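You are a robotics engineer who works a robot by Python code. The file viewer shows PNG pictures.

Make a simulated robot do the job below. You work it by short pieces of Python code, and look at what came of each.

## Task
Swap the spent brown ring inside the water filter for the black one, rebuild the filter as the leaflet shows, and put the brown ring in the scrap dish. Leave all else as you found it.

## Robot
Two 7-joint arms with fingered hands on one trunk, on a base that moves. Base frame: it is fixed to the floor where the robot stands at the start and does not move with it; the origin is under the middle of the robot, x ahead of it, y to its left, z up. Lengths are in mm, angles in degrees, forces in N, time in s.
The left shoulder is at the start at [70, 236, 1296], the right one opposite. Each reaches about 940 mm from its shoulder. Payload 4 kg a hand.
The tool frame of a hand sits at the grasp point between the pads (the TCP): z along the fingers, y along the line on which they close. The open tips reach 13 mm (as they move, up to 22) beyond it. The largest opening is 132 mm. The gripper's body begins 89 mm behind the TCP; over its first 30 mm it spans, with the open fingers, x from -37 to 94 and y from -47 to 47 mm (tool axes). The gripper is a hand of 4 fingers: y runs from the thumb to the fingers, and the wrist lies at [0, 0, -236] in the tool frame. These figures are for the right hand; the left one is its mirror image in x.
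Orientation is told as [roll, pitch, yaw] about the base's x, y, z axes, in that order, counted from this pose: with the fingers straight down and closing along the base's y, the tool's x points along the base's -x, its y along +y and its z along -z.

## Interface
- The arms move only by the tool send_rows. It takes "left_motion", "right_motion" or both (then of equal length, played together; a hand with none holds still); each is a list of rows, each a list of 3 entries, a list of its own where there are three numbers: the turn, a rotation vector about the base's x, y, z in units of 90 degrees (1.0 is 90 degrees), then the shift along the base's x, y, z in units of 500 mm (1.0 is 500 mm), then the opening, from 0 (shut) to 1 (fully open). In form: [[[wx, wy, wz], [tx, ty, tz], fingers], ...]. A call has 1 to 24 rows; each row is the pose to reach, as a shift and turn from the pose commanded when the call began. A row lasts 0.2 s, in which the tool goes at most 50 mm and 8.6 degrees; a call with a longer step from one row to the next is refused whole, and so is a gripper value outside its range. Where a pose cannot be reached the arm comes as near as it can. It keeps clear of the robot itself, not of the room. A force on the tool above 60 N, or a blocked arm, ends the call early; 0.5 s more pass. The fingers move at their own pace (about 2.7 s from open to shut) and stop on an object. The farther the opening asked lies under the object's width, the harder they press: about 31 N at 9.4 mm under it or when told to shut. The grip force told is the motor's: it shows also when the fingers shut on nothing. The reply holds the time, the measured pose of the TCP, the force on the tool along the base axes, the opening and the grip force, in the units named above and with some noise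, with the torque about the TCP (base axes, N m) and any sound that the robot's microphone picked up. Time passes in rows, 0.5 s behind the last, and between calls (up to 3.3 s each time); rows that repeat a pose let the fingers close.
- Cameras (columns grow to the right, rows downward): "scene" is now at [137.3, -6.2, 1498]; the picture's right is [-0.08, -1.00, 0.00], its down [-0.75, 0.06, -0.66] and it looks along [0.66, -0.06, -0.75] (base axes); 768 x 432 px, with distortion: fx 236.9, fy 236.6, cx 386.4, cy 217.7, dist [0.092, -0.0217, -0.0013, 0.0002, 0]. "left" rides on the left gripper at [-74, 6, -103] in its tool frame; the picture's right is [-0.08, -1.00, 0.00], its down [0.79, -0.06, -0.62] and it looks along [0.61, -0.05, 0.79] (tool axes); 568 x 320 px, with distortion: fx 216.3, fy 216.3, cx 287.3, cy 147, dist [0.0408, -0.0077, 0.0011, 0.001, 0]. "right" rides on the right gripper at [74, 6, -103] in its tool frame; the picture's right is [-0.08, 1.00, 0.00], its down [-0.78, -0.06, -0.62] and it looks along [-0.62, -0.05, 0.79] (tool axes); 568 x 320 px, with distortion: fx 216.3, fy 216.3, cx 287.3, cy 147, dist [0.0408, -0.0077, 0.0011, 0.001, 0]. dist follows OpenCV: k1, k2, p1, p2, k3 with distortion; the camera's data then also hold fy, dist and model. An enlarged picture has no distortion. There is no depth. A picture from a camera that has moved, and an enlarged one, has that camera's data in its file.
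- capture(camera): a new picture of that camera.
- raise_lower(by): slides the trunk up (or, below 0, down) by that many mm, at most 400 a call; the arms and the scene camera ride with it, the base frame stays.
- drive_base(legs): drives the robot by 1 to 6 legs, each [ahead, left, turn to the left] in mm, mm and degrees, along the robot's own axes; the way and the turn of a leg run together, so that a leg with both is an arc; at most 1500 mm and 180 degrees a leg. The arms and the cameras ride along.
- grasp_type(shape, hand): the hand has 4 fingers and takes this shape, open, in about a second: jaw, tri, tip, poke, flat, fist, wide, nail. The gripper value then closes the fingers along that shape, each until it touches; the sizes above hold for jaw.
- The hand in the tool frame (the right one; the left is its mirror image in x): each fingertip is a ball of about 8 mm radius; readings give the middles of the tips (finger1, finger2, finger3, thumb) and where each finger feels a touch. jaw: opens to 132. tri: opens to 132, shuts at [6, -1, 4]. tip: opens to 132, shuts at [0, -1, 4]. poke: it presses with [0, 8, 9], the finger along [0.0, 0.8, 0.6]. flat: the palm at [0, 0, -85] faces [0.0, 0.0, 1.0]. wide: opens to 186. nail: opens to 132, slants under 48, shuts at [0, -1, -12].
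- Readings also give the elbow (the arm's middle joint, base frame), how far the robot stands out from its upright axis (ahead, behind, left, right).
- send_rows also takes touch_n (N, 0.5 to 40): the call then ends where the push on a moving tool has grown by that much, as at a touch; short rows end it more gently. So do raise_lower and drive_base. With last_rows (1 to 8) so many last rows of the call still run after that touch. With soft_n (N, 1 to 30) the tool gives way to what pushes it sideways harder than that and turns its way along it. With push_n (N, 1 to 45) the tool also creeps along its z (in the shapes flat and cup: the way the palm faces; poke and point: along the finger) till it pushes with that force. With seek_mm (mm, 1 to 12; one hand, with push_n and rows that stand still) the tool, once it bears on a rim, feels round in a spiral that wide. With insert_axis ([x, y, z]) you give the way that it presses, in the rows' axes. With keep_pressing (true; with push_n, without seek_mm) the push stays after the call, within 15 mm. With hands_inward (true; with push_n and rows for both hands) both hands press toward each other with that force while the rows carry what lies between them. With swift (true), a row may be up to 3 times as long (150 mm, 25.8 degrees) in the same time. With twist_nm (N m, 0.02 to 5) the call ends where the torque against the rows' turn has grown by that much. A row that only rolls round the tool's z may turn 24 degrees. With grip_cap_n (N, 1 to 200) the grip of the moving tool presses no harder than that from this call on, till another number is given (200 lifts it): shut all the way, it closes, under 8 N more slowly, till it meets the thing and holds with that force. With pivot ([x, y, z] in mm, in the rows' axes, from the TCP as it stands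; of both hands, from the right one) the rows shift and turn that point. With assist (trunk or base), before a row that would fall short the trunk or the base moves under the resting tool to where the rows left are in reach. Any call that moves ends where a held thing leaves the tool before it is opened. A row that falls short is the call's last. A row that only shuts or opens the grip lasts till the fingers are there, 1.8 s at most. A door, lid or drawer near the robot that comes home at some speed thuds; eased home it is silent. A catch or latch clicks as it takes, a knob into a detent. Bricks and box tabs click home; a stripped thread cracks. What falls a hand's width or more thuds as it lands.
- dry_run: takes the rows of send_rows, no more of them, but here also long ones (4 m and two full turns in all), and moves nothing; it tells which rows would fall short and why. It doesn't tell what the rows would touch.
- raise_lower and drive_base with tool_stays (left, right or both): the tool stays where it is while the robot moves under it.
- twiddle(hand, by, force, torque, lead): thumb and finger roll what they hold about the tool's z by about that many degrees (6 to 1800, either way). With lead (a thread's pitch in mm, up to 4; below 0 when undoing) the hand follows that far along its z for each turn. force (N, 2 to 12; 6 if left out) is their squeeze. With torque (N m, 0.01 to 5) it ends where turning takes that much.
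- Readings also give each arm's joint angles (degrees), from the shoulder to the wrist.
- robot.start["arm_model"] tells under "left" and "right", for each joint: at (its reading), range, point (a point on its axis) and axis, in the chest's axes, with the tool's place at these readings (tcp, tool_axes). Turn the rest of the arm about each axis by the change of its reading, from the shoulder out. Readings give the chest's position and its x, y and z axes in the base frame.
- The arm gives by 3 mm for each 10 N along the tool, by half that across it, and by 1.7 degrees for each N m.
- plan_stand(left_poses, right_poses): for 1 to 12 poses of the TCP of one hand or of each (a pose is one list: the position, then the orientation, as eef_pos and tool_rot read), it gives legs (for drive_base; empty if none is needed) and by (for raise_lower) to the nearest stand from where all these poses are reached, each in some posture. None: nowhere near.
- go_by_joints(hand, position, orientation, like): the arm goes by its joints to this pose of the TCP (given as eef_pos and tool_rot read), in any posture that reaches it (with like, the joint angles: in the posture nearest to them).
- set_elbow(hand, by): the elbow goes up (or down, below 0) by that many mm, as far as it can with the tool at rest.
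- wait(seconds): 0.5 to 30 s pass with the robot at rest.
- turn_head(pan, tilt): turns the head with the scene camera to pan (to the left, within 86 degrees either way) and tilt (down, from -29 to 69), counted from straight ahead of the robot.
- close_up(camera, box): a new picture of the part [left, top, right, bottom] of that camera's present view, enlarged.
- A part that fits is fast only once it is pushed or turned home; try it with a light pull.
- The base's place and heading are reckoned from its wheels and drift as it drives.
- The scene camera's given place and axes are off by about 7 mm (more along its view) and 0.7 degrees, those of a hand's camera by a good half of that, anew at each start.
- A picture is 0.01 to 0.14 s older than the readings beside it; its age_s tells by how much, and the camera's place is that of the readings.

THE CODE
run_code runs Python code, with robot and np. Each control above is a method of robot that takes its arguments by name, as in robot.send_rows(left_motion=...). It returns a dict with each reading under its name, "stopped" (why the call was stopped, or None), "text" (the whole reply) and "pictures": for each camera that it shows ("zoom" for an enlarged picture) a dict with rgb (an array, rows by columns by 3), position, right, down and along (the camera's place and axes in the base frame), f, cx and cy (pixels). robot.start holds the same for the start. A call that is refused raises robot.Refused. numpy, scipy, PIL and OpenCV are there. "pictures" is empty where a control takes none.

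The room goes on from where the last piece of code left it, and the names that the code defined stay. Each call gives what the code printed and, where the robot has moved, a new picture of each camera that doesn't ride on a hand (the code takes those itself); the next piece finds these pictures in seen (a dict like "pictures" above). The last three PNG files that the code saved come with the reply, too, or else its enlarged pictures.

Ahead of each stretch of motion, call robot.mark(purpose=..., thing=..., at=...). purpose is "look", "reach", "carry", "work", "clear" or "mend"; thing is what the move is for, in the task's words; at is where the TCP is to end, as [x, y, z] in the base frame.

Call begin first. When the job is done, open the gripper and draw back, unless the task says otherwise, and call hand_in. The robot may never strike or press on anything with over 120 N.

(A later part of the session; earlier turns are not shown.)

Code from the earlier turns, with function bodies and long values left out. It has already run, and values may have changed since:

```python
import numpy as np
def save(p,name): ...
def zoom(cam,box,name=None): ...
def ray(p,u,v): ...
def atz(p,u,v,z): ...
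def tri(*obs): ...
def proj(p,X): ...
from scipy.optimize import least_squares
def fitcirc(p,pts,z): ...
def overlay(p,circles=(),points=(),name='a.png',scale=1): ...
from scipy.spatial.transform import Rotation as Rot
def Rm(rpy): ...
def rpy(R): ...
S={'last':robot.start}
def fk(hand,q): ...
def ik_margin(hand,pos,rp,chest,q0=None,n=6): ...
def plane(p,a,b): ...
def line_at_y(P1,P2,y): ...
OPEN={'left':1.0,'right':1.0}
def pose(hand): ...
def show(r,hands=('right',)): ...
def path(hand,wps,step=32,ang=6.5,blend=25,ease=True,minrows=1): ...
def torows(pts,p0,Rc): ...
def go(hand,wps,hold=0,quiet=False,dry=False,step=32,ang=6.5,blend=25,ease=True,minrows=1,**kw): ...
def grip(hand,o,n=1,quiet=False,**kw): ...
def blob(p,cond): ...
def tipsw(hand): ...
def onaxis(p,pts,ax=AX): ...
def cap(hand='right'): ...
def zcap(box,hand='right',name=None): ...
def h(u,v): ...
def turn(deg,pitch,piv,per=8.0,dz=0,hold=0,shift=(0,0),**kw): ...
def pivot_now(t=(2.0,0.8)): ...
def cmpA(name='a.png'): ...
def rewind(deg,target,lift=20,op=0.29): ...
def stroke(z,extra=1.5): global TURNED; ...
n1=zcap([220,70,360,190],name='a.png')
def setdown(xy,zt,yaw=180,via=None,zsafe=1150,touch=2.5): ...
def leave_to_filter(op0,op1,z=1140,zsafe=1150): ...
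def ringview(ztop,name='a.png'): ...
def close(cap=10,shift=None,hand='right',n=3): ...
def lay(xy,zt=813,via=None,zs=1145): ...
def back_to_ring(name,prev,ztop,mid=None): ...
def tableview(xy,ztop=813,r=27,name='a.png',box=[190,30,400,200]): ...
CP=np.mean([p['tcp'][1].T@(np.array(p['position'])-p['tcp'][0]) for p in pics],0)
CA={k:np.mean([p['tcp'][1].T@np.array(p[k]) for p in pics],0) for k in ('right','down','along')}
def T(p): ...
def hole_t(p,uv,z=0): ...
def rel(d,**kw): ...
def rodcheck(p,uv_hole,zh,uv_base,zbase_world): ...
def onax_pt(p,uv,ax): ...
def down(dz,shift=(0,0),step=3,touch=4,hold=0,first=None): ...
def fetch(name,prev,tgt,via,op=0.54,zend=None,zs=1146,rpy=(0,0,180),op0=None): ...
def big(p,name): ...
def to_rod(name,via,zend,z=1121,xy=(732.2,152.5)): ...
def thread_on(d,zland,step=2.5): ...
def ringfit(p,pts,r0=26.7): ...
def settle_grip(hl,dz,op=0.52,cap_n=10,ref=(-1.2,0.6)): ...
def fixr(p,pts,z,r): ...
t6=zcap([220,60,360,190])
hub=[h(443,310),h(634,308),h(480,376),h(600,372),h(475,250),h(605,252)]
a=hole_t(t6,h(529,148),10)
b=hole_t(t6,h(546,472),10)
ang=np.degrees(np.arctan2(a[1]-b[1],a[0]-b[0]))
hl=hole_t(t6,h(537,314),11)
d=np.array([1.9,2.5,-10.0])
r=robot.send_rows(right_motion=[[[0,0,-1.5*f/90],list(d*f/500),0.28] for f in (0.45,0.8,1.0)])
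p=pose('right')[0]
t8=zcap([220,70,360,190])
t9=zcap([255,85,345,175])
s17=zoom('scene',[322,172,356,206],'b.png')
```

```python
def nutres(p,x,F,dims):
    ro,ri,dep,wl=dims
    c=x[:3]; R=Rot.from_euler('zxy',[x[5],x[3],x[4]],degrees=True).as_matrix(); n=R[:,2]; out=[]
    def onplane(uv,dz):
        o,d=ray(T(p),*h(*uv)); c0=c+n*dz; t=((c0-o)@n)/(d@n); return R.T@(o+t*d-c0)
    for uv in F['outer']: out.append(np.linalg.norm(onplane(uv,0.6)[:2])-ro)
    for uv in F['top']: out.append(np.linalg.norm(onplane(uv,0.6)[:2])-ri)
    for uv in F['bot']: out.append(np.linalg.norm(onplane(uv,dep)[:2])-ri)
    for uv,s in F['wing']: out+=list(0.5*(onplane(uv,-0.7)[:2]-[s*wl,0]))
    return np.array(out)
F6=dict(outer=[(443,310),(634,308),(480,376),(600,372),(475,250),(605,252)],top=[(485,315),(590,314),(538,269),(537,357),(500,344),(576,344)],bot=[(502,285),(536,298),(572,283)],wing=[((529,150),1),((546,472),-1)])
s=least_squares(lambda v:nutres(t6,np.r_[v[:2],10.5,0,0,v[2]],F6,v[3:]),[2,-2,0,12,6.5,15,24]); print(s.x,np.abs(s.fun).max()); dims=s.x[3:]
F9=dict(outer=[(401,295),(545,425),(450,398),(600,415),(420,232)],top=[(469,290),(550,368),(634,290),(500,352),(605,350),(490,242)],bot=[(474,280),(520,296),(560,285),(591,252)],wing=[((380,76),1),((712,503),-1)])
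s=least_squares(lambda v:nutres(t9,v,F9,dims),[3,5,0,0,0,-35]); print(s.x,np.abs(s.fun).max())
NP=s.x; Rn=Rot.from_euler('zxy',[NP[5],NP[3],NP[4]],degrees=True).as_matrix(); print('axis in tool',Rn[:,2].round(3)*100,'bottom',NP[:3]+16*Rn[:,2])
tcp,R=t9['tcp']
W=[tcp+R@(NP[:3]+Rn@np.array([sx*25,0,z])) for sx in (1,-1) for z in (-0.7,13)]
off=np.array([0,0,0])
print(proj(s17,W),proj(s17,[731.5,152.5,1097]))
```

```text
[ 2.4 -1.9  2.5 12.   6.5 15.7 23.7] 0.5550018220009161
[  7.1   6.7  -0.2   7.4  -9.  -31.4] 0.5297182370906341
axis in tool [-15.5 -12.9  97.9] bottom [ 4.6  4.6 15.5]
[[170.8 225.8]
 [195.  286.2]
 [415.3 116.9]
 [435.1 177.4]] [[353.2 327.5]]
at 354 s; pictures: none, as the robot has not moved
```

```python
capw=fitcirc(t8,[h(308,110),h(318,50),h(322,195),h(385,293),h(800,40),h(812,90)],1079.5); print('cap',capw)
ROD=np.array([732.8,152.5,1097.])
def upright(NP,dyaw=0):
    Rn=Rot.from_euler('zxy',[NP[5],NP[3],NP[4]],degrees=True).as_matrix(); n=Rn[:,2]; bot=NP[:3]+16*n
    R=Rot.from_euler('z',dyaw,degrees=True).as_matrix()@pose('right')[1]; nw=R@n
    ax=np.cross(nw,[0,0,-1]); Rnew=Rot.from_rotvec(ax/np.linalg.norm(ax)*np.arcsin(np.linalg.norm(ax))).as_matrix()@R
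    return Rnew,bot
Rnew,bot=upright(NP,-12); tgt=ROD+[0,0,8]-Rnew@bot; print(rpy(Rnew),tgt)
robot.mark(purpose='mend',thing='wing nut',at=[float(x) for x in tgt])
go('right',[(tgt,list(rpy(Rnew)))],step=4,ang=3.5,hold=2)
t10=zcap([255,85,345,175]); big(t10,'a.png'); t10b=zcap([200,20,400,190]); big(t10b,'c.png')
s18=zoom('scene',[322,178,356,208],'b.png')
```

```text
cap (array([732.4, 151.7]), np.float64(36.3178858519016), np.float64(0.2712114006150159))
[   7.5    8.9 -104.3] [ 724.7  147.5 1118.9]
right pos [ 724.1  148.4 1118.3] rot [   7.6    8.8 -104.5] F [ 0.5  0.5 -0.7] T [-0.03, -0.02, -0.01] w 5.6 grip 14.2 q [ 132.   -3. -127.   90.  -43.   32. -157.]
  t 355.8 stopped: None ['left_mean force: [-0.04, -0.3, 0.07]', 'right_mean force: [-0.1, 0.11, -0.5]', 'right_touch: [[20.2, 3.3, 7.1], [2.3, 14.1, 8.5], -, [0.7, -5.3, 4.8]]', "right joints allow a turn about the tool's z of: [350.0, -30.0]"]
at 356 s; pictures: scene, a.png, c.png, b.png
```

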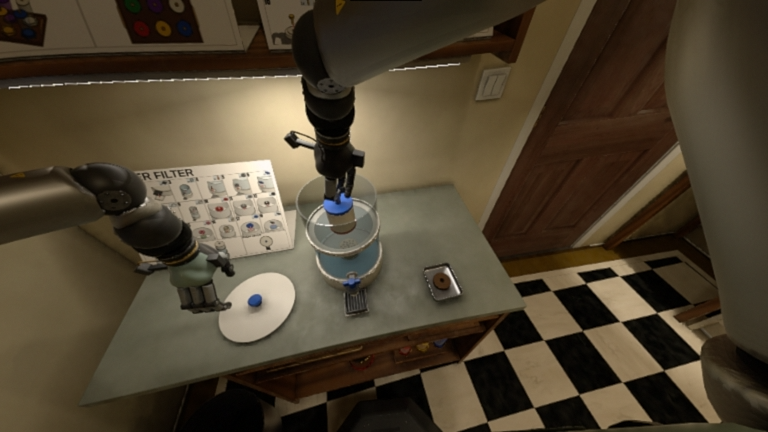

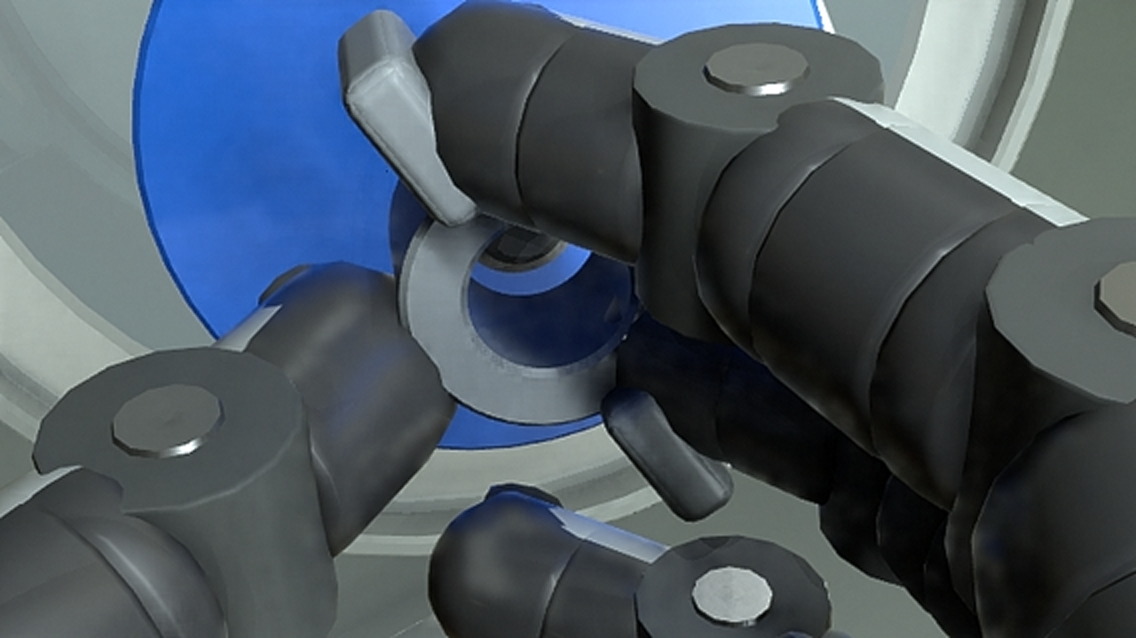

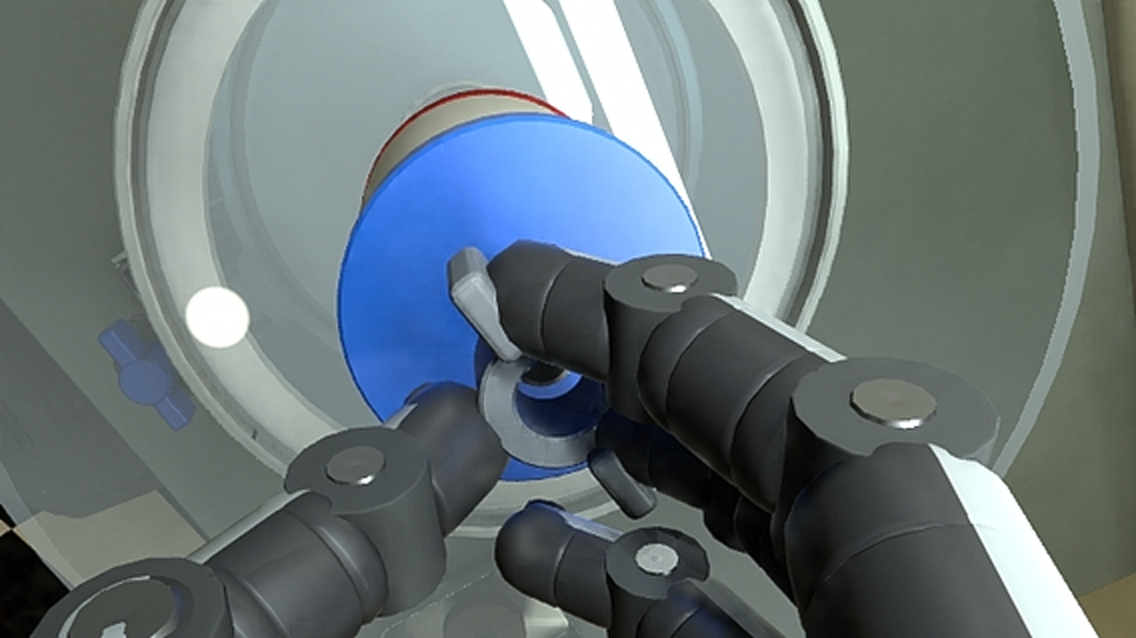

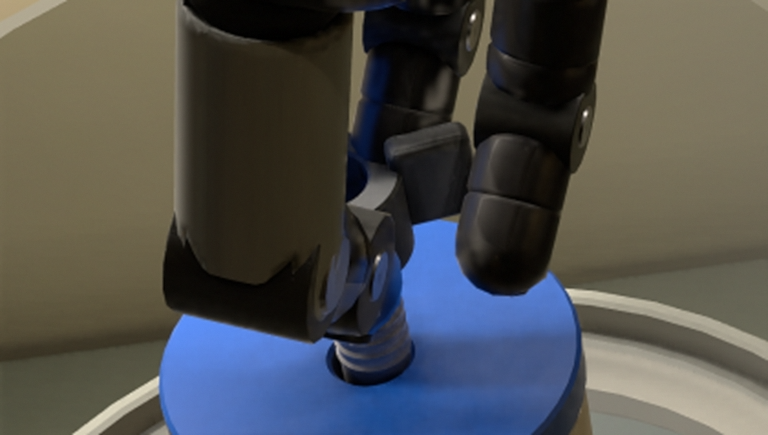

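```python
tcp,R=t10['tcp']
def Wp(p):
    q=dict(p); tcp,R=p['tcp']; q['position']=tcp+R@CP
    for k in CA: q[k]=R@CA[k]
    return q
def fixw(p,pts,z,r):
    P=np.array([atz(Wp(p),u,v,z)[:2] for u,v in pts]); s=least_squares(lambda c:np.linalg.norm(P-c,axis=1)-r,[732,152]); return s.x,round(float(np.abs(s.fun).max()),2)
botw=tcp+R@bot; print('nut bottom',botw)
a=fixw(t10,[h(*q) for q in [(478,261),(497,271),(518,273),(545,265),(567,245)]],1095.6,5.9)
b=fixw(t10,[h(*q) for q in [(472,280),(495,292),(520,296),(560,285),(591,252)]],botw[2]+0.3,6.5)
c=fitcirc(Wp(t10b),[h(*q) for q in [(341,300),(380,190),(450,135),(535,117),(640,150),(700,240),(385,418),(540,480)]],1079.5)
print(a,b,c)
dd=a[0]-b[0]; print(dd)
```

```text
nut bottom [ 732.2  153.4 1104.4]
(array([732. , 151.1]), 0.06) (array([732.1, 153.3]), 0.1) (array([732.4, 153. ]), np.float64(35.648534228725424), np.float64(0.45499194079405214))
[-0.1 -2.2]
at 356 s; pictures: none, as the robot has not moved
```

```python
robot.mark(purpose='carry',thing='wing nut',at=[724,147,1104])
r=down(17,(0.2,-1.6),step=1.5,first=0.3,touch=2.5)
t11=zcap([255,85,345,175]); big(t11,'a.png'); zoom('scene',[322,178,356,208],'b.png');
print('nut bottom',t11['tcp'][0]+t11['tcp'][1]@bot)
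```

```text
right pos [ 724.8  146.7 1104.2] rot [   7.5    8.8 -104.5] F [-0.5 -0.7 -0.7] T [-0.02, 0.01, -0.04] w 5.3 grip 14.4 q [ 131.   -4. -128.   90.  -42.   30. -156.]
  t 358.9 stopped: stopped in row 13 (right hand): the force on the tool changed by as much as was asked; the commanded pose now lies on the row's line, as far along as the tool got ['right_touch: [[20.2, 3.1, 6.1], [2.7, 14.2, 8.3], -, [1.5, -6.8, 4.9]]', "right joints allow a turn about the tool's z of: [350.0, -30.0]", "stopped in row 13 (right hand): the force on the tool changed by as much as was asked; the commanded pose now lies on the row's line, as far along as the tool got"]
nut bottom [ 732.9  151.7 1090.3]
at 359 s; pictures: scene, a.png, b.png
```

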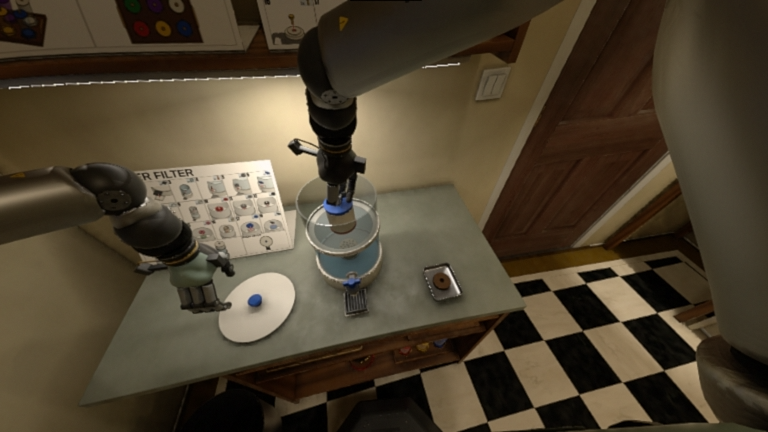

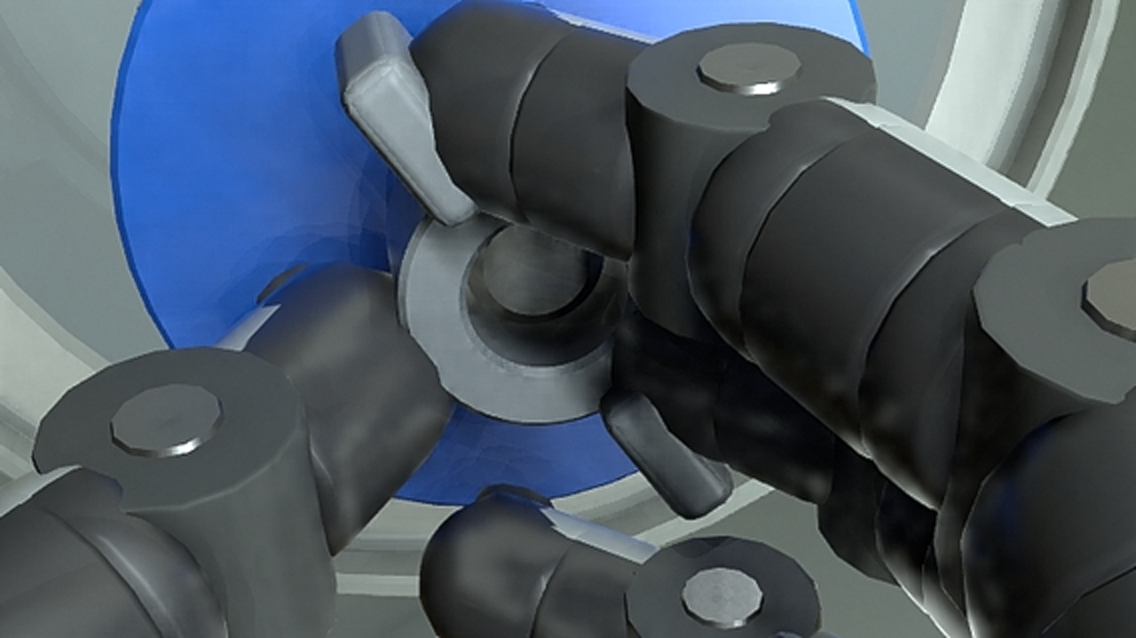

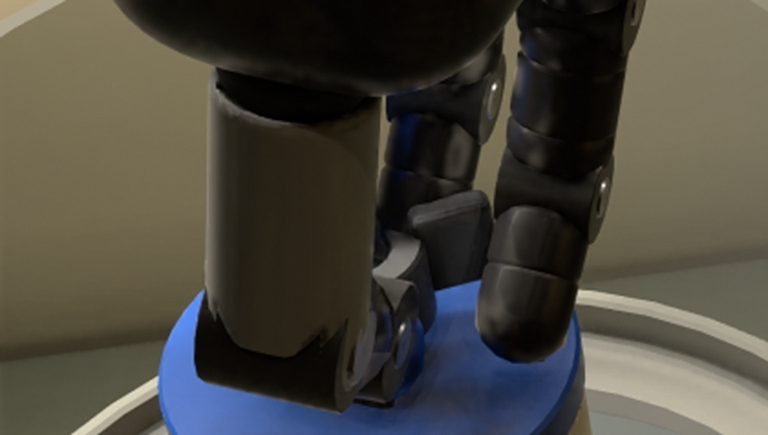

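```python
robot.mark(purpose='mend',thing='wing nut',at=[733.5,152.5,1106])
grip('right',0.36,n=2)
go('right',[([726,148,1118],[5.5,6.5,-102]),([733.3,152.5,1122],[0,0,-91])],step=8,ang=5,blend=3,hold=2)
t12=zcap([220,60,360,190]); overlay(t12,points=list(tipsw('right')),name='a.png',scale=2); zoom('scene',[322,178,356,208],'b.png');
```

```text
right pos [ 724.8  147.  1104.3] rot [   7.6    8.8 -104.3] F [-0.5  0.6 -0.2] T [0.01, 0.03, 0.01] w 48.4 grip 0.0 q [ 131.   -4. -128.   90.  -42.   30. -156.]
  t 361.0 stopped: None ['left_mean force: [0.1, -0.15, -0.1]', 'right_mean force: [-0.22, 0.06, 0.0]', "right joints allow a turn about the tool's z of: [350.0, -30.0]"]
right pos [ 733.8  152.1 1121.9] rot [  0.2   0.1 -91.1] F [ 0.4 -0.9 -0.4] T [-0.02, 0.0, -0.01] w 47.7 grip 0.0 q [ 132.  -15. -137.   74.  -40.   53. -173.]
  t 363.0 stopped: None ['left_mean force: [-0.32, -0.06, -0.69]', 'right_mean force: [-0.21, 0.09, -0.11]', "right joints allow a turn about the tool's z of: [360.0, 0.0]"]
at 363 s; pictures: scene, a.png, b.png
```

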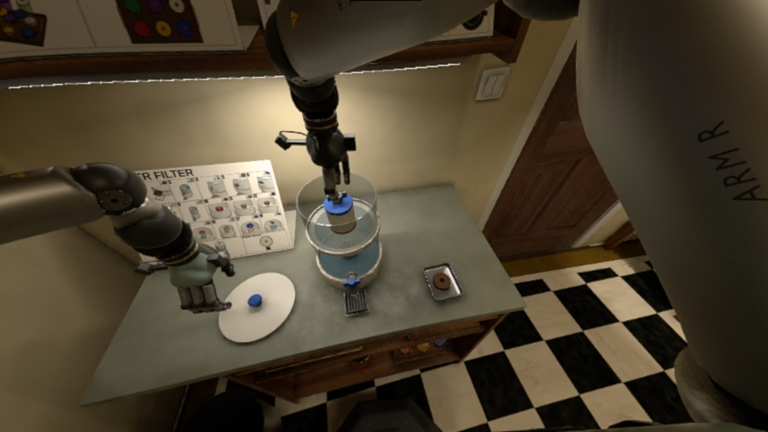

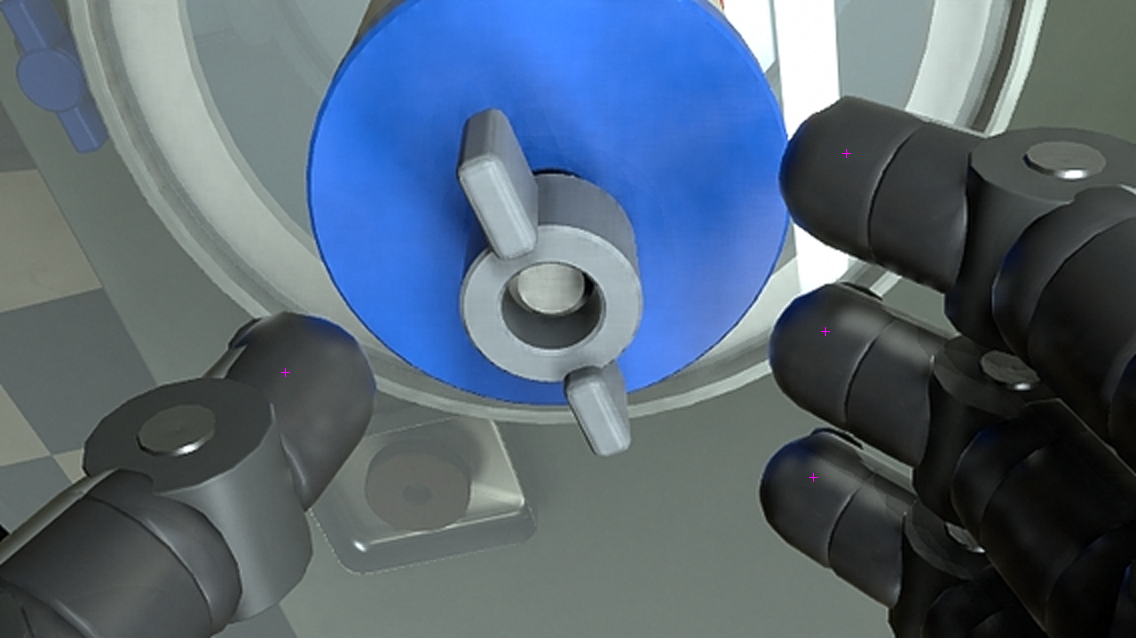

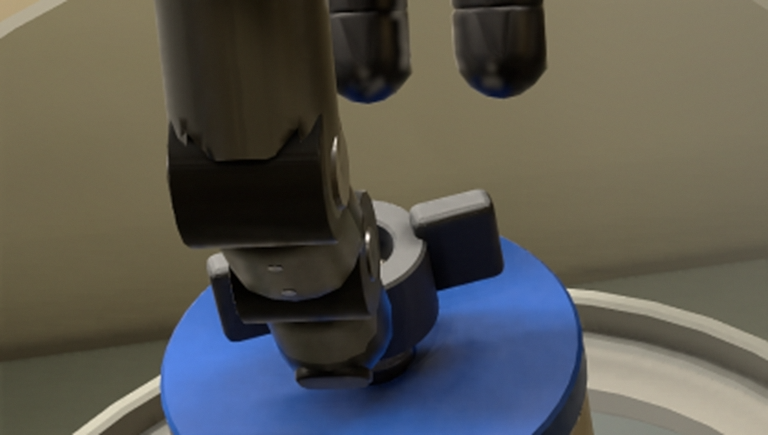

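```python
F12=dict(outer=[(460,303),(642,300),(548,382),(490,362),(590,230),(625,352)],top=[(503,305),(602,303),(553,261),(553,347),(518,336),(588,334)],bot=[],wing=[((480,165),1),((611,447),-1)])
for z in (15,17,19):
    s=least_squares(lambda v:nutres(t12,np.r_[v[:2],z,0,0,v[2]],F12,dims),[0,0,-15]); print(z,s.x,np.sqrt((s.fun**2).mean()).round(3),s.fun[:6].mean().round(2))
print('rod',hole_t(t12,h(550,285),25),'cap',fitcirc(T(t12),[h(*q) for q in [(311,185),(330,100),(340,290),(450,386),(550,403),(670,376),(760,290),(770,110)]],42.4))
```

```text
15 [  0.8  -0.3 -17. ] 0.273 -0.02
17 [ -0.5  -0.4 -17. ] 0.269 0.17
19 [ -1.8  -0.4 -17. ] 0.339 0.35
rod [-1.4 -0.7 25. ] cap (array([ 0.2, -0.8]), np.float64(35.451549959441095), np.float64(0.4297027187281586))
at 363 s; pictures: none, as the robot has not moved
```

```python
robot.mark(purpose='reach',thing='wing nut',at=[733.5,152,1104])
d=np.array([-0.8,-0.2,-17.5])
r=robot.send_rows(right_motion=[[[0,0,0],list(d*f/500),0.32] for f in (0.45,0.8,1.0)]); S['last']=r; OPEN['right']=0.32
close(16,n=5)
t13=zcap([220,90,360,190]); big(t13,'a.png'); zoom('scene',[322,178,356,208],'b.png');
```

```text
right pos [ 731.3  151.6 1104.2] rot [  0.3   0.1 -91. ] F [-0.9 -0.5  0.5] T [-0.02, -0.08, 0.01] w 15.1 grip 16.1 q [ 130.  -14. -137.   75.  -40.   51. -173.]
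  t 366.7 stopped: None ['left_mean force: [0.08, -0.17, -0.02]', 'right_mean force: [0.14, -0.12, 0.18]', 'right_touch: [[20.7, -3.7, 3.7], [1.4, 10.1, 4.8], [-22.1, 9.7, 5.7], [-1.5, -12.0, 3.0]]', "right joints allow a turn about the tool's z of: [360.0, 0.0]"]
[[23.0, 3.1, 3.2], [0.0, 16.6, 5.5], [-22.9, 14.2, 5.0], [-0.3, -19.3, 3.1]]
at 367 s; pictures: scene, a.png, b.png
```

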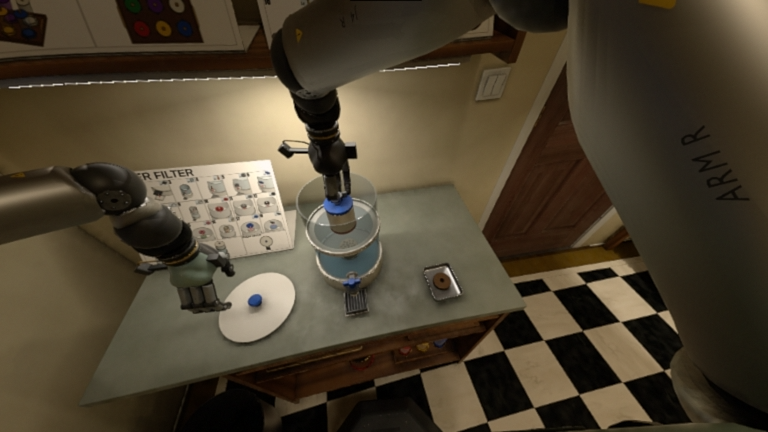

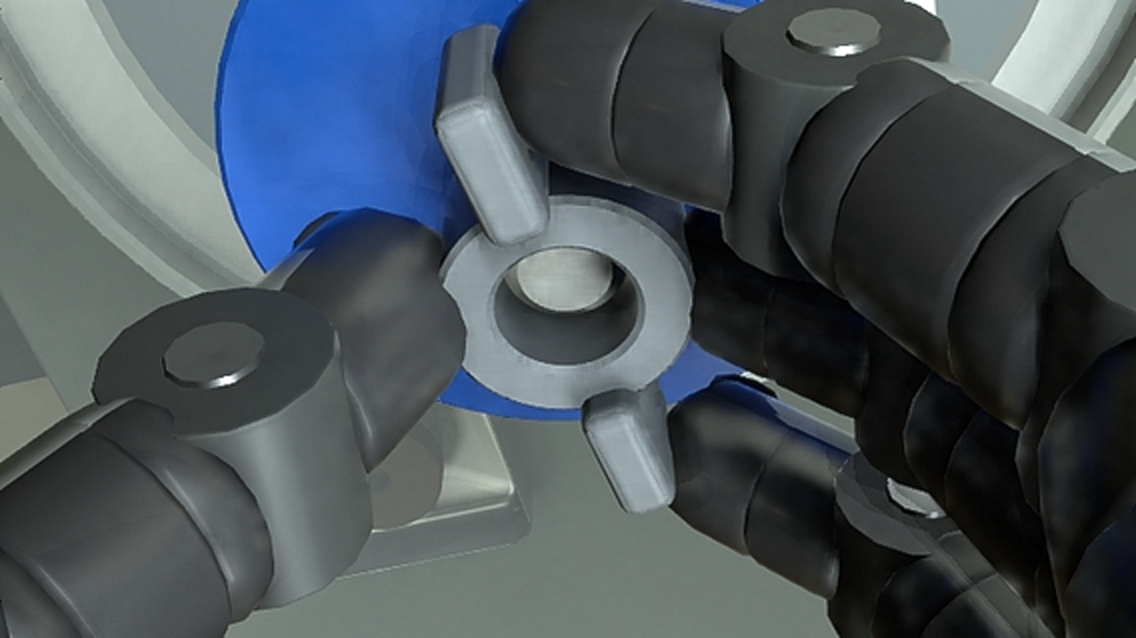

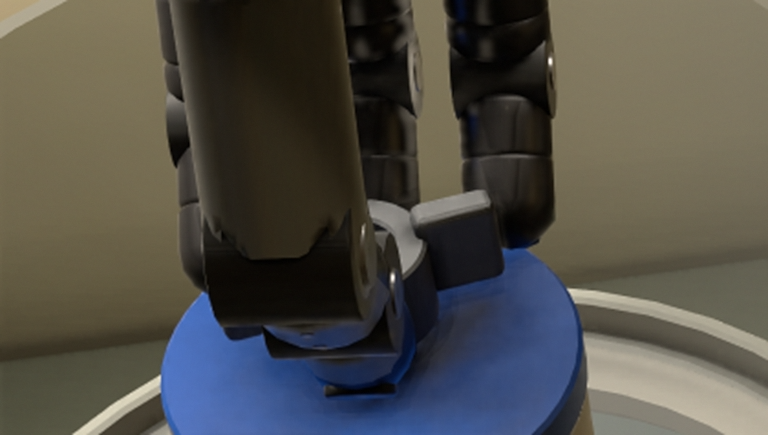

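```python
print(hole_t(t13,h(566,303),-1))
robot.mark(purpose='work',thing='wing nut',at=[733,152,1101])
r=turn(-358,0,pivot_now((0.7,0.3)),per=16.5,hold=2,shift=(0.8,1.8),twist_nm=0.35,push_n=3)
t14=zcap([220,90,360,190]); big(t14,'a.png'); zoom('scene',[322,178,356,208],'b.png'); cmpA('c.png')
```

```text
[ 0.8  1.5 -1. ]
right pos [ 733.9  152.  1101.2] rot [  0.4   0.1 -89.2] F [ 1.  -3.6  3.8] T [-0.03, 0.0, 0.08] w 14.6 grip 15.9 q [ 111.   -9. -105.   59.  -85.   26.  156.]
  t 371.9 stopped: None ['left_mean force: [0.08, 0.26, 0.28]', 'right_mean force: [0.47, -1.92, 2.43]', 'right_touch: [[20.6, -3.6, 3.1], [-0.6, 10.6, 5.7], [-21.4, 9.3, 5.1], [-0.9, -11.9, 3.2]]', "right joints allow a turn about the tool's z of: [10.0, -210.0]"]
[ 300.    66.  1504.6]
at 372 s; pictures: scene, a.png, b.png, c.png
```

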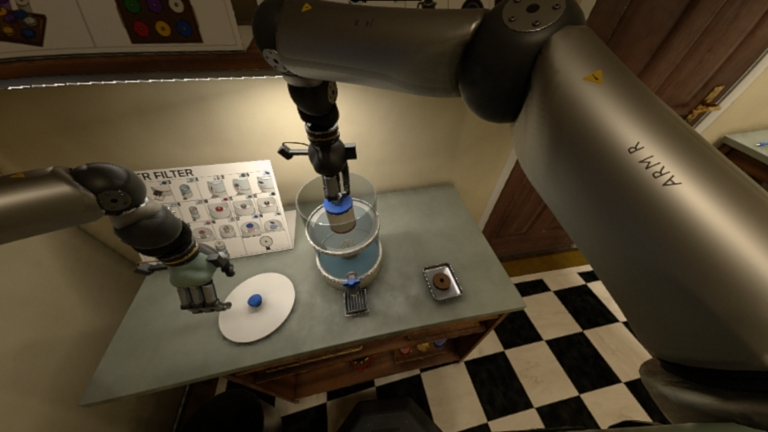

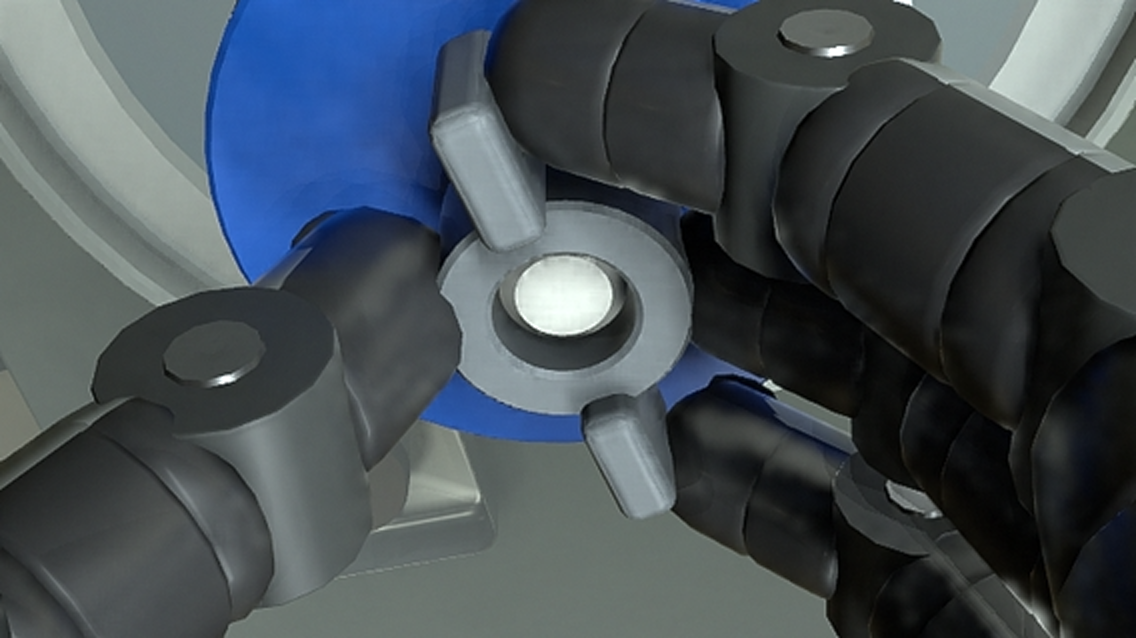

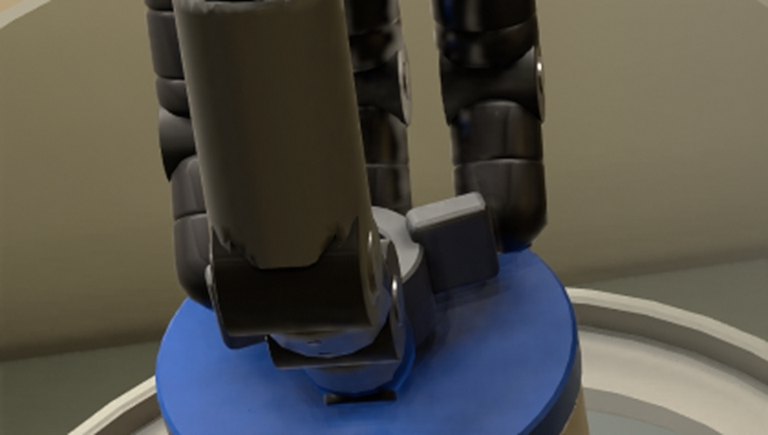

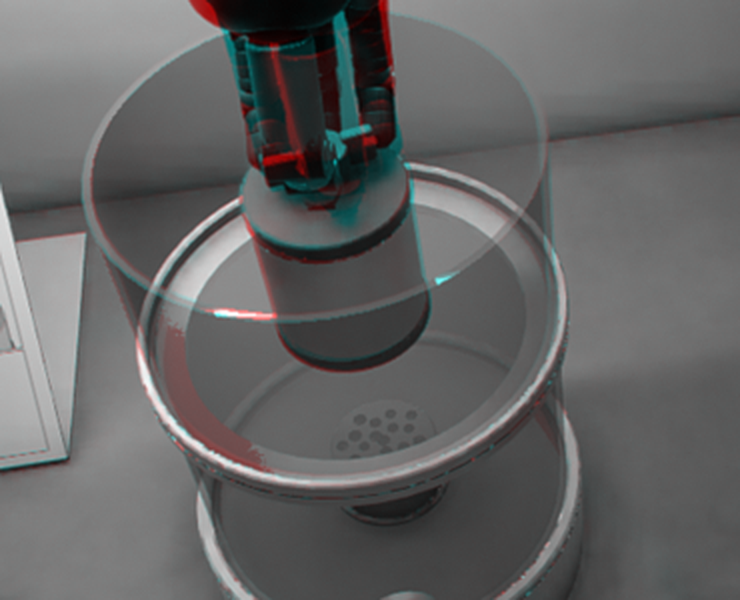

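```python
def tstroke(z,deg=-366,twist=0.35,yaw_to=271):
    yaw=S['last']['right_tool_rot'][2]
    rewind(yaw_to-yaw,[732.7,151.2,z],op=0.31)
    big(zcap([220,90,360,190]),'c.png')
    r=robot.send_rows(right_motion=[[[0,0,0],[0,0,0],0.0]]*4,grip_cap_n=20); S['last']=r; OPEN['right']=0; show(r)
    t=[x for x in r['right_touch'] if isinstance(x,(list,tuple))] if r.get('right_touch') else []
    if len(t)<3: print('grip doubtful',r.get('right_touch')); return r
    return turn(deg,0,pivot_now((0.7,0.3)),per=16.7,hold=2,shift=(0.5,0.8),twist_nm=twist,push_n=2.5)
print(S['last']['right_touch'])
r=tstroke(1100.5)
t15=zcap([220,90,360,190]); big(t15,'a.png'); zoom('scene',[322,178,356,208],'b.png');
```

```text
[[20.6, -3.6, 3.1], [-0.6, 10.6, 5.7], [-21.4, 9.3, 5.1], [-0.9, -11.9, 3.2]]
right pos [ 732.7  151.5 1098. ] rot [  0.    0.2 -88.9] F [-0.5 -0.3 -0.5] T [0.03, 0.01, -0.02] w 40.3 grip 0.1 q [ 132.  -16. -141.   76.  -33.   52. -170.]
  t 378.2 stopped: None ["right joints allow a turn about the tool's z of: [360.0, 0.0]"]
right pos [ 732.7  151.3 1097.6] rot [  0.    0.2 -88.9] F [-0.1  0.  -0.1] T [-0.01, -0.02, 0.02] w 14.6 grip 13.9 q [ 132.  -16. -140.   76.  -33.   52. -170.]
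  t 380.8 stopped: None ['left_mean force: [-0.09, 0.08, 0.07]', 'right_mean force: [0.35, -0.03, 0.12]', 'right_touch: [[21.2, -1.5, 4.2], [1.4, 12.9, 4.9], [-20.2, 12.1, 4.7], [-1.1, -9.8, 2.8]]', "right joints allow a turn about the tool's z of: [360.0, 0.0]"]
right pos [ 731.1  153.1 1093.6] rot [  0.2  -0.3 -95.1] F [-3.  -2.   1.5] T [-0.01, -0.02, 0.02] w 14.8 grip 20.0 q [ 110.   -9. -105.   60.  -85.   26.  162.]
  t 385.8 stopped: None ['left_mean force: [-0.49, 0.07, -0.31]', 'right_mean force: [-2.25, -1.63, 2.07]', 'right_touch: [[21.1, -2.9, 2.6], [-0.1, 12.0, 4.8], [-19.5, 13.1, 5.1], [-0.4, -9.5, 3.8]]', "right joints allow a turn about the tool's z of: [10.0, -220.0]"]
at 386 s; pictures: scene, c.png, a.png, b.png
```

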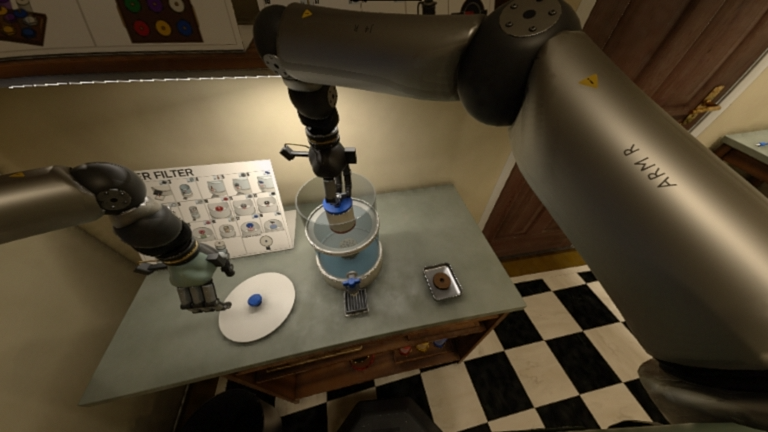

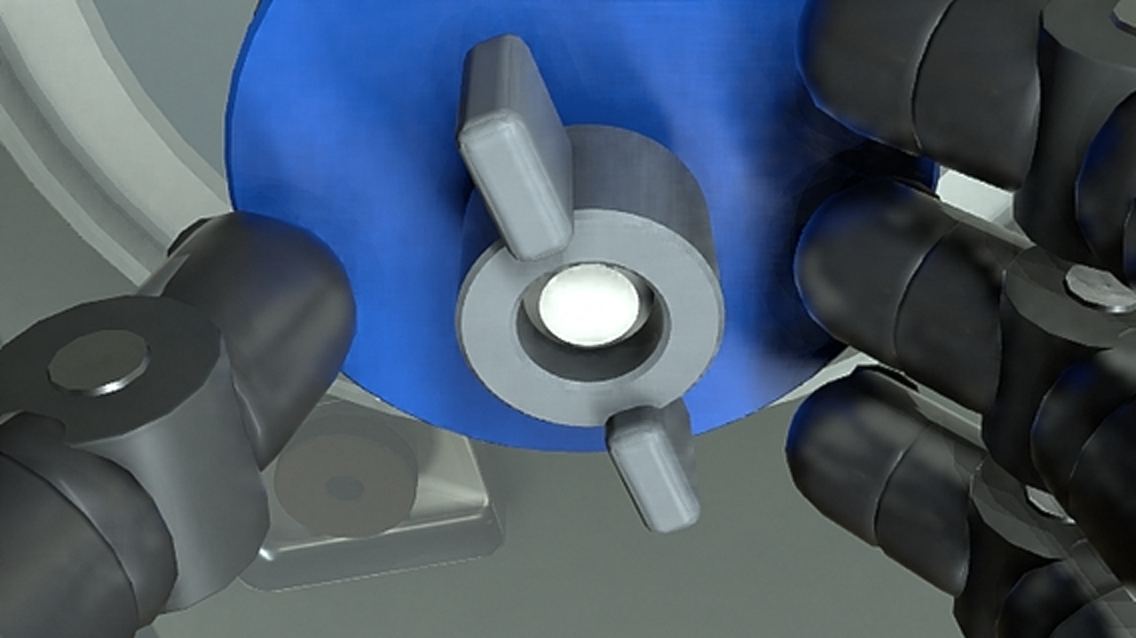

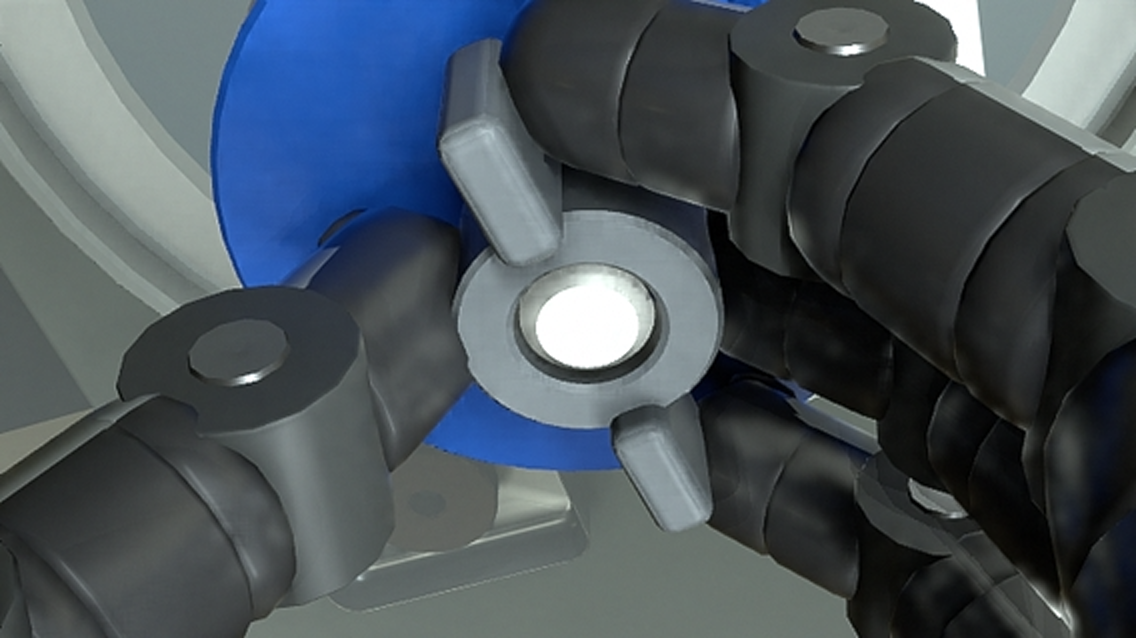

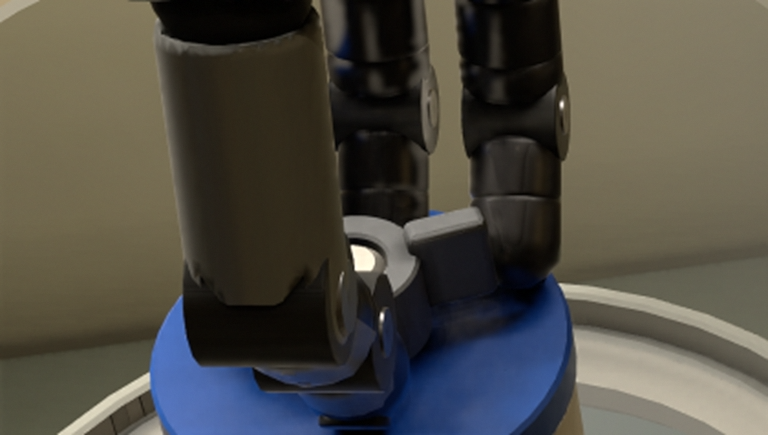

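```python
yaw=S['last']['right_tool_rot'][2]
rewind(271-yaw,[733.2,151.2,1100.5],op=0.31)
t16=zcap([220,90,360,190]); big(t16,'c.png')
r=robot.send_rows(right_motion=[[[0,0,0],[0,0,0],0.0]]*4,grip_cap_n=25); S['last']=r; OPEN['right']=0; show(r)
angs=list(np.linspace(0,304,17)[1:])+list(304+8*np.arange(1,9))
rows=[[[0,0,-a/90],[0,0.5*a/368/500,0],0.0] for a in angs]
pv=pivot_now((0.7,0.3))
r=robot.send_rows(right_motion=rows,pivot=[float(pv[0]),float(pv[1]),0.0],twist_nm=0.3,push_n=2.5); S['last']=r; show(r)
t17=zcap([220,90,360,190]); big(t17,'a.png'); cmpA('b.png')
```

```text
right pos [ 734.8  150.7 1099.8] rot [  0.1   0.2 -88.8] F [ 0.4 -0.4 -0.2] T [-0.02, 0.03, -0.01] w 42.8 grip 0.0 q [ 131.  -15. -139.   75.  -36.   52. -172.]
  t 391.1 stopped: None ["right joints allow a turn about the tool's z of: [360.0, 0.0]"]
right pos [ 733.2  148.9 1100.2] rot [  0.2   0.2 -88.9] F [-0.1 -1.6  0. ] T [0.04, -0.01, 0.02] w 15.2 grip 19.6 q [ 131.  -15. -139.   75.  -36.   52. -172.]
  t 393.6 stopped: None ['left_mean force: [-0.06, -0.11, 0.09]', 'right_mean force: [-0.05, -0.32, 0.07]', 'right_touch: [[21.4, -2.2, 3.9], [0.6, 8.8, 4.5], [-17.7, 6.9, 6.0], [2.0, -12.9, 2.5]]', "right joints allow a turn about the tool's z of: [360.0, 0.0]"]
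right pos [ 733.2  149.4 1095.3] rot [  0.1   0.2 -96.8] F [-3.6 -5.8  1.5] T [-0.01, -0.01, 0.06] w 14.0 grip 25.1 q [ 110.   -9. -104.   59.  -85.   26.  164.]
  t 398.8 stopped: None ['right_touch: [[21.2, -0.7, 3.4], [0.9, 8.6, 4.3], [-17.4, 3.0, 3.7], [4.3, -12.5, 2.2]]', "right joints allow a turn about the tool's z of: [0.0, -210.0]"]
[ 298.5   65.5 1504.2]
at 399 s; pictures: scene, c.png, a.png, b.png
```

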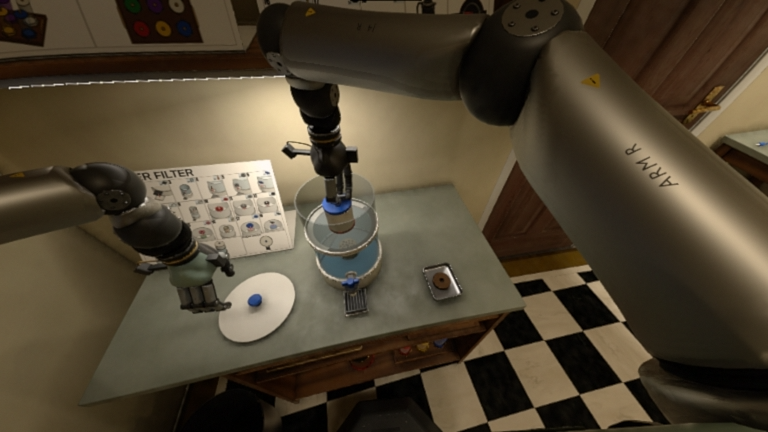

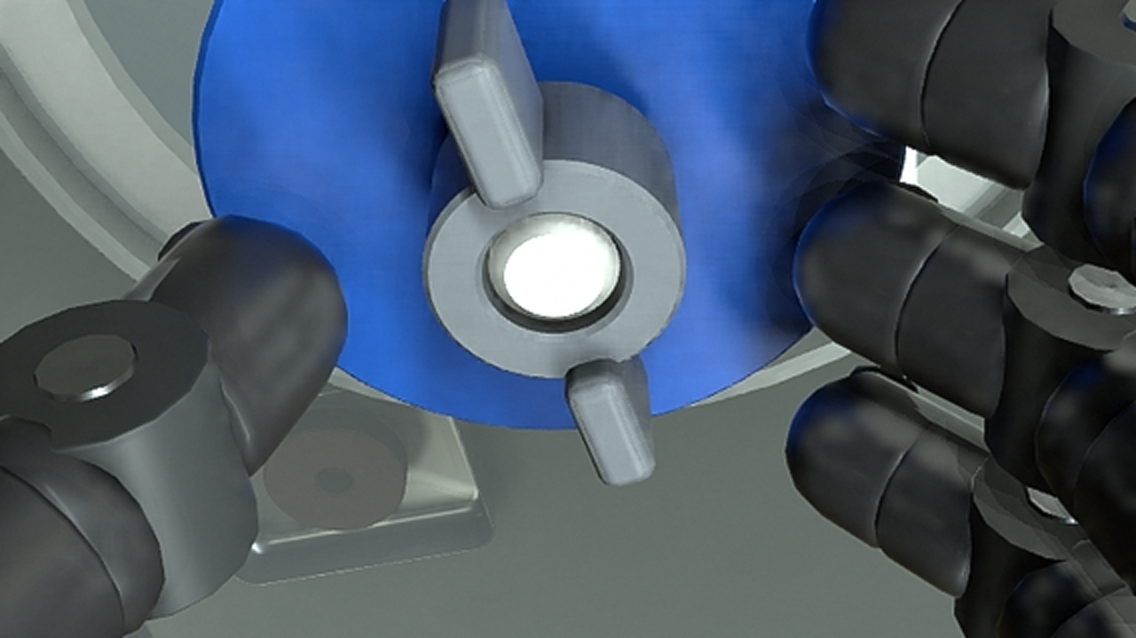

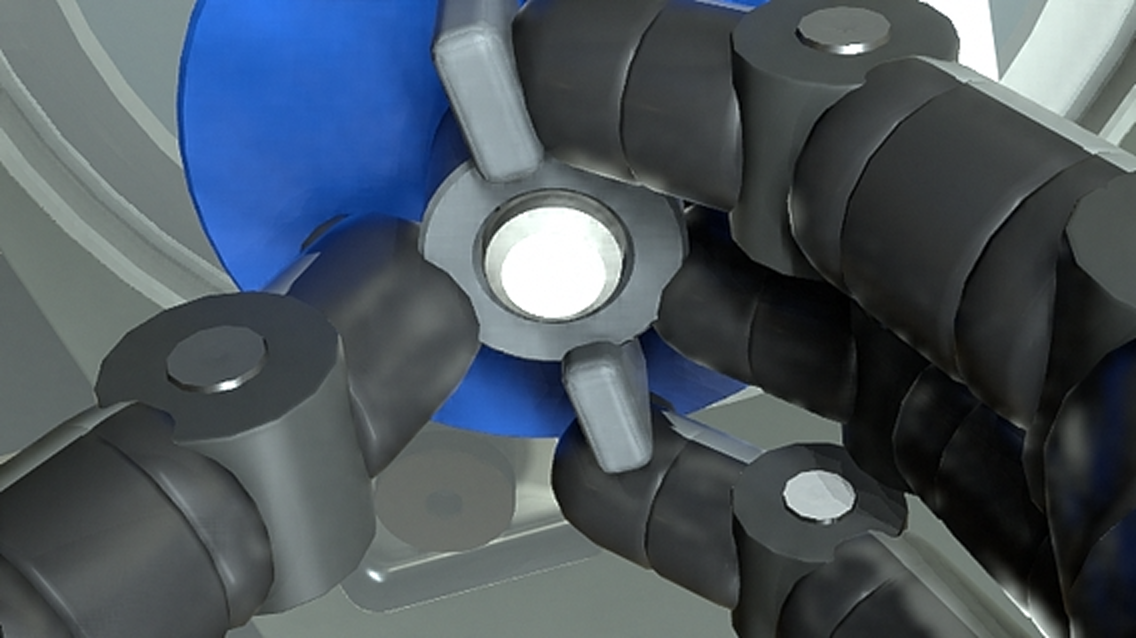

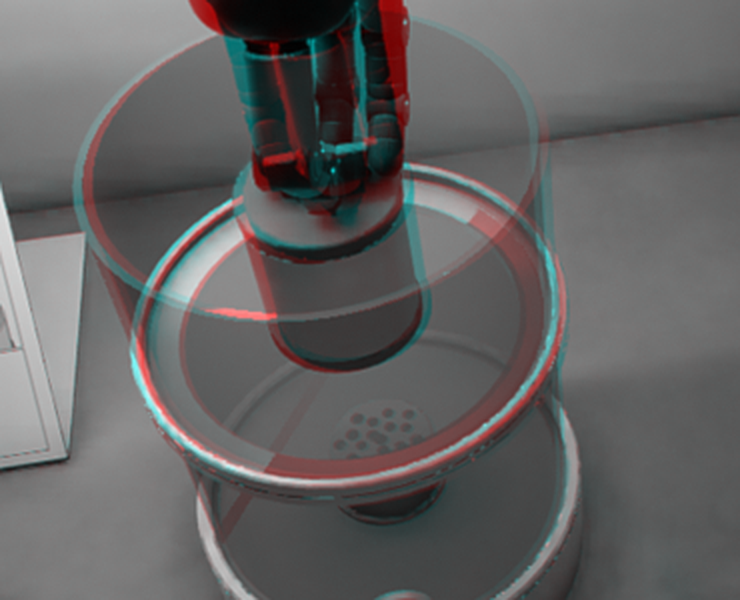

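```python
yaw=S['last']['right_tool_rot'][2]
rewind(96-yaw,[732.7,152.5,1100],op=0.31)
t18=zcap([220,90,360,190]); big(t18,'a.png'); cmpA('b.png'); zoom('scene',[318,180,360,215],'c.png');
```

```text
right pos [ 734.3  154.5 1099.3] rot [ 0.4  0.1 95.8] F [-1.   0.1  0.2] T [-0.04, -0.02, -0.01] w 42.0 grip 0.1 q [ 124.  -13. -129.   69.  -56.   47.  -11.]
  t 403.7 stopped: None ["right joints allow a turn about the tool's z of: [200.0, -80.0]"]
[ 300.1   67.  1504.6]
at 404 s; pictures: scene, a.png, b.png, c.png
```

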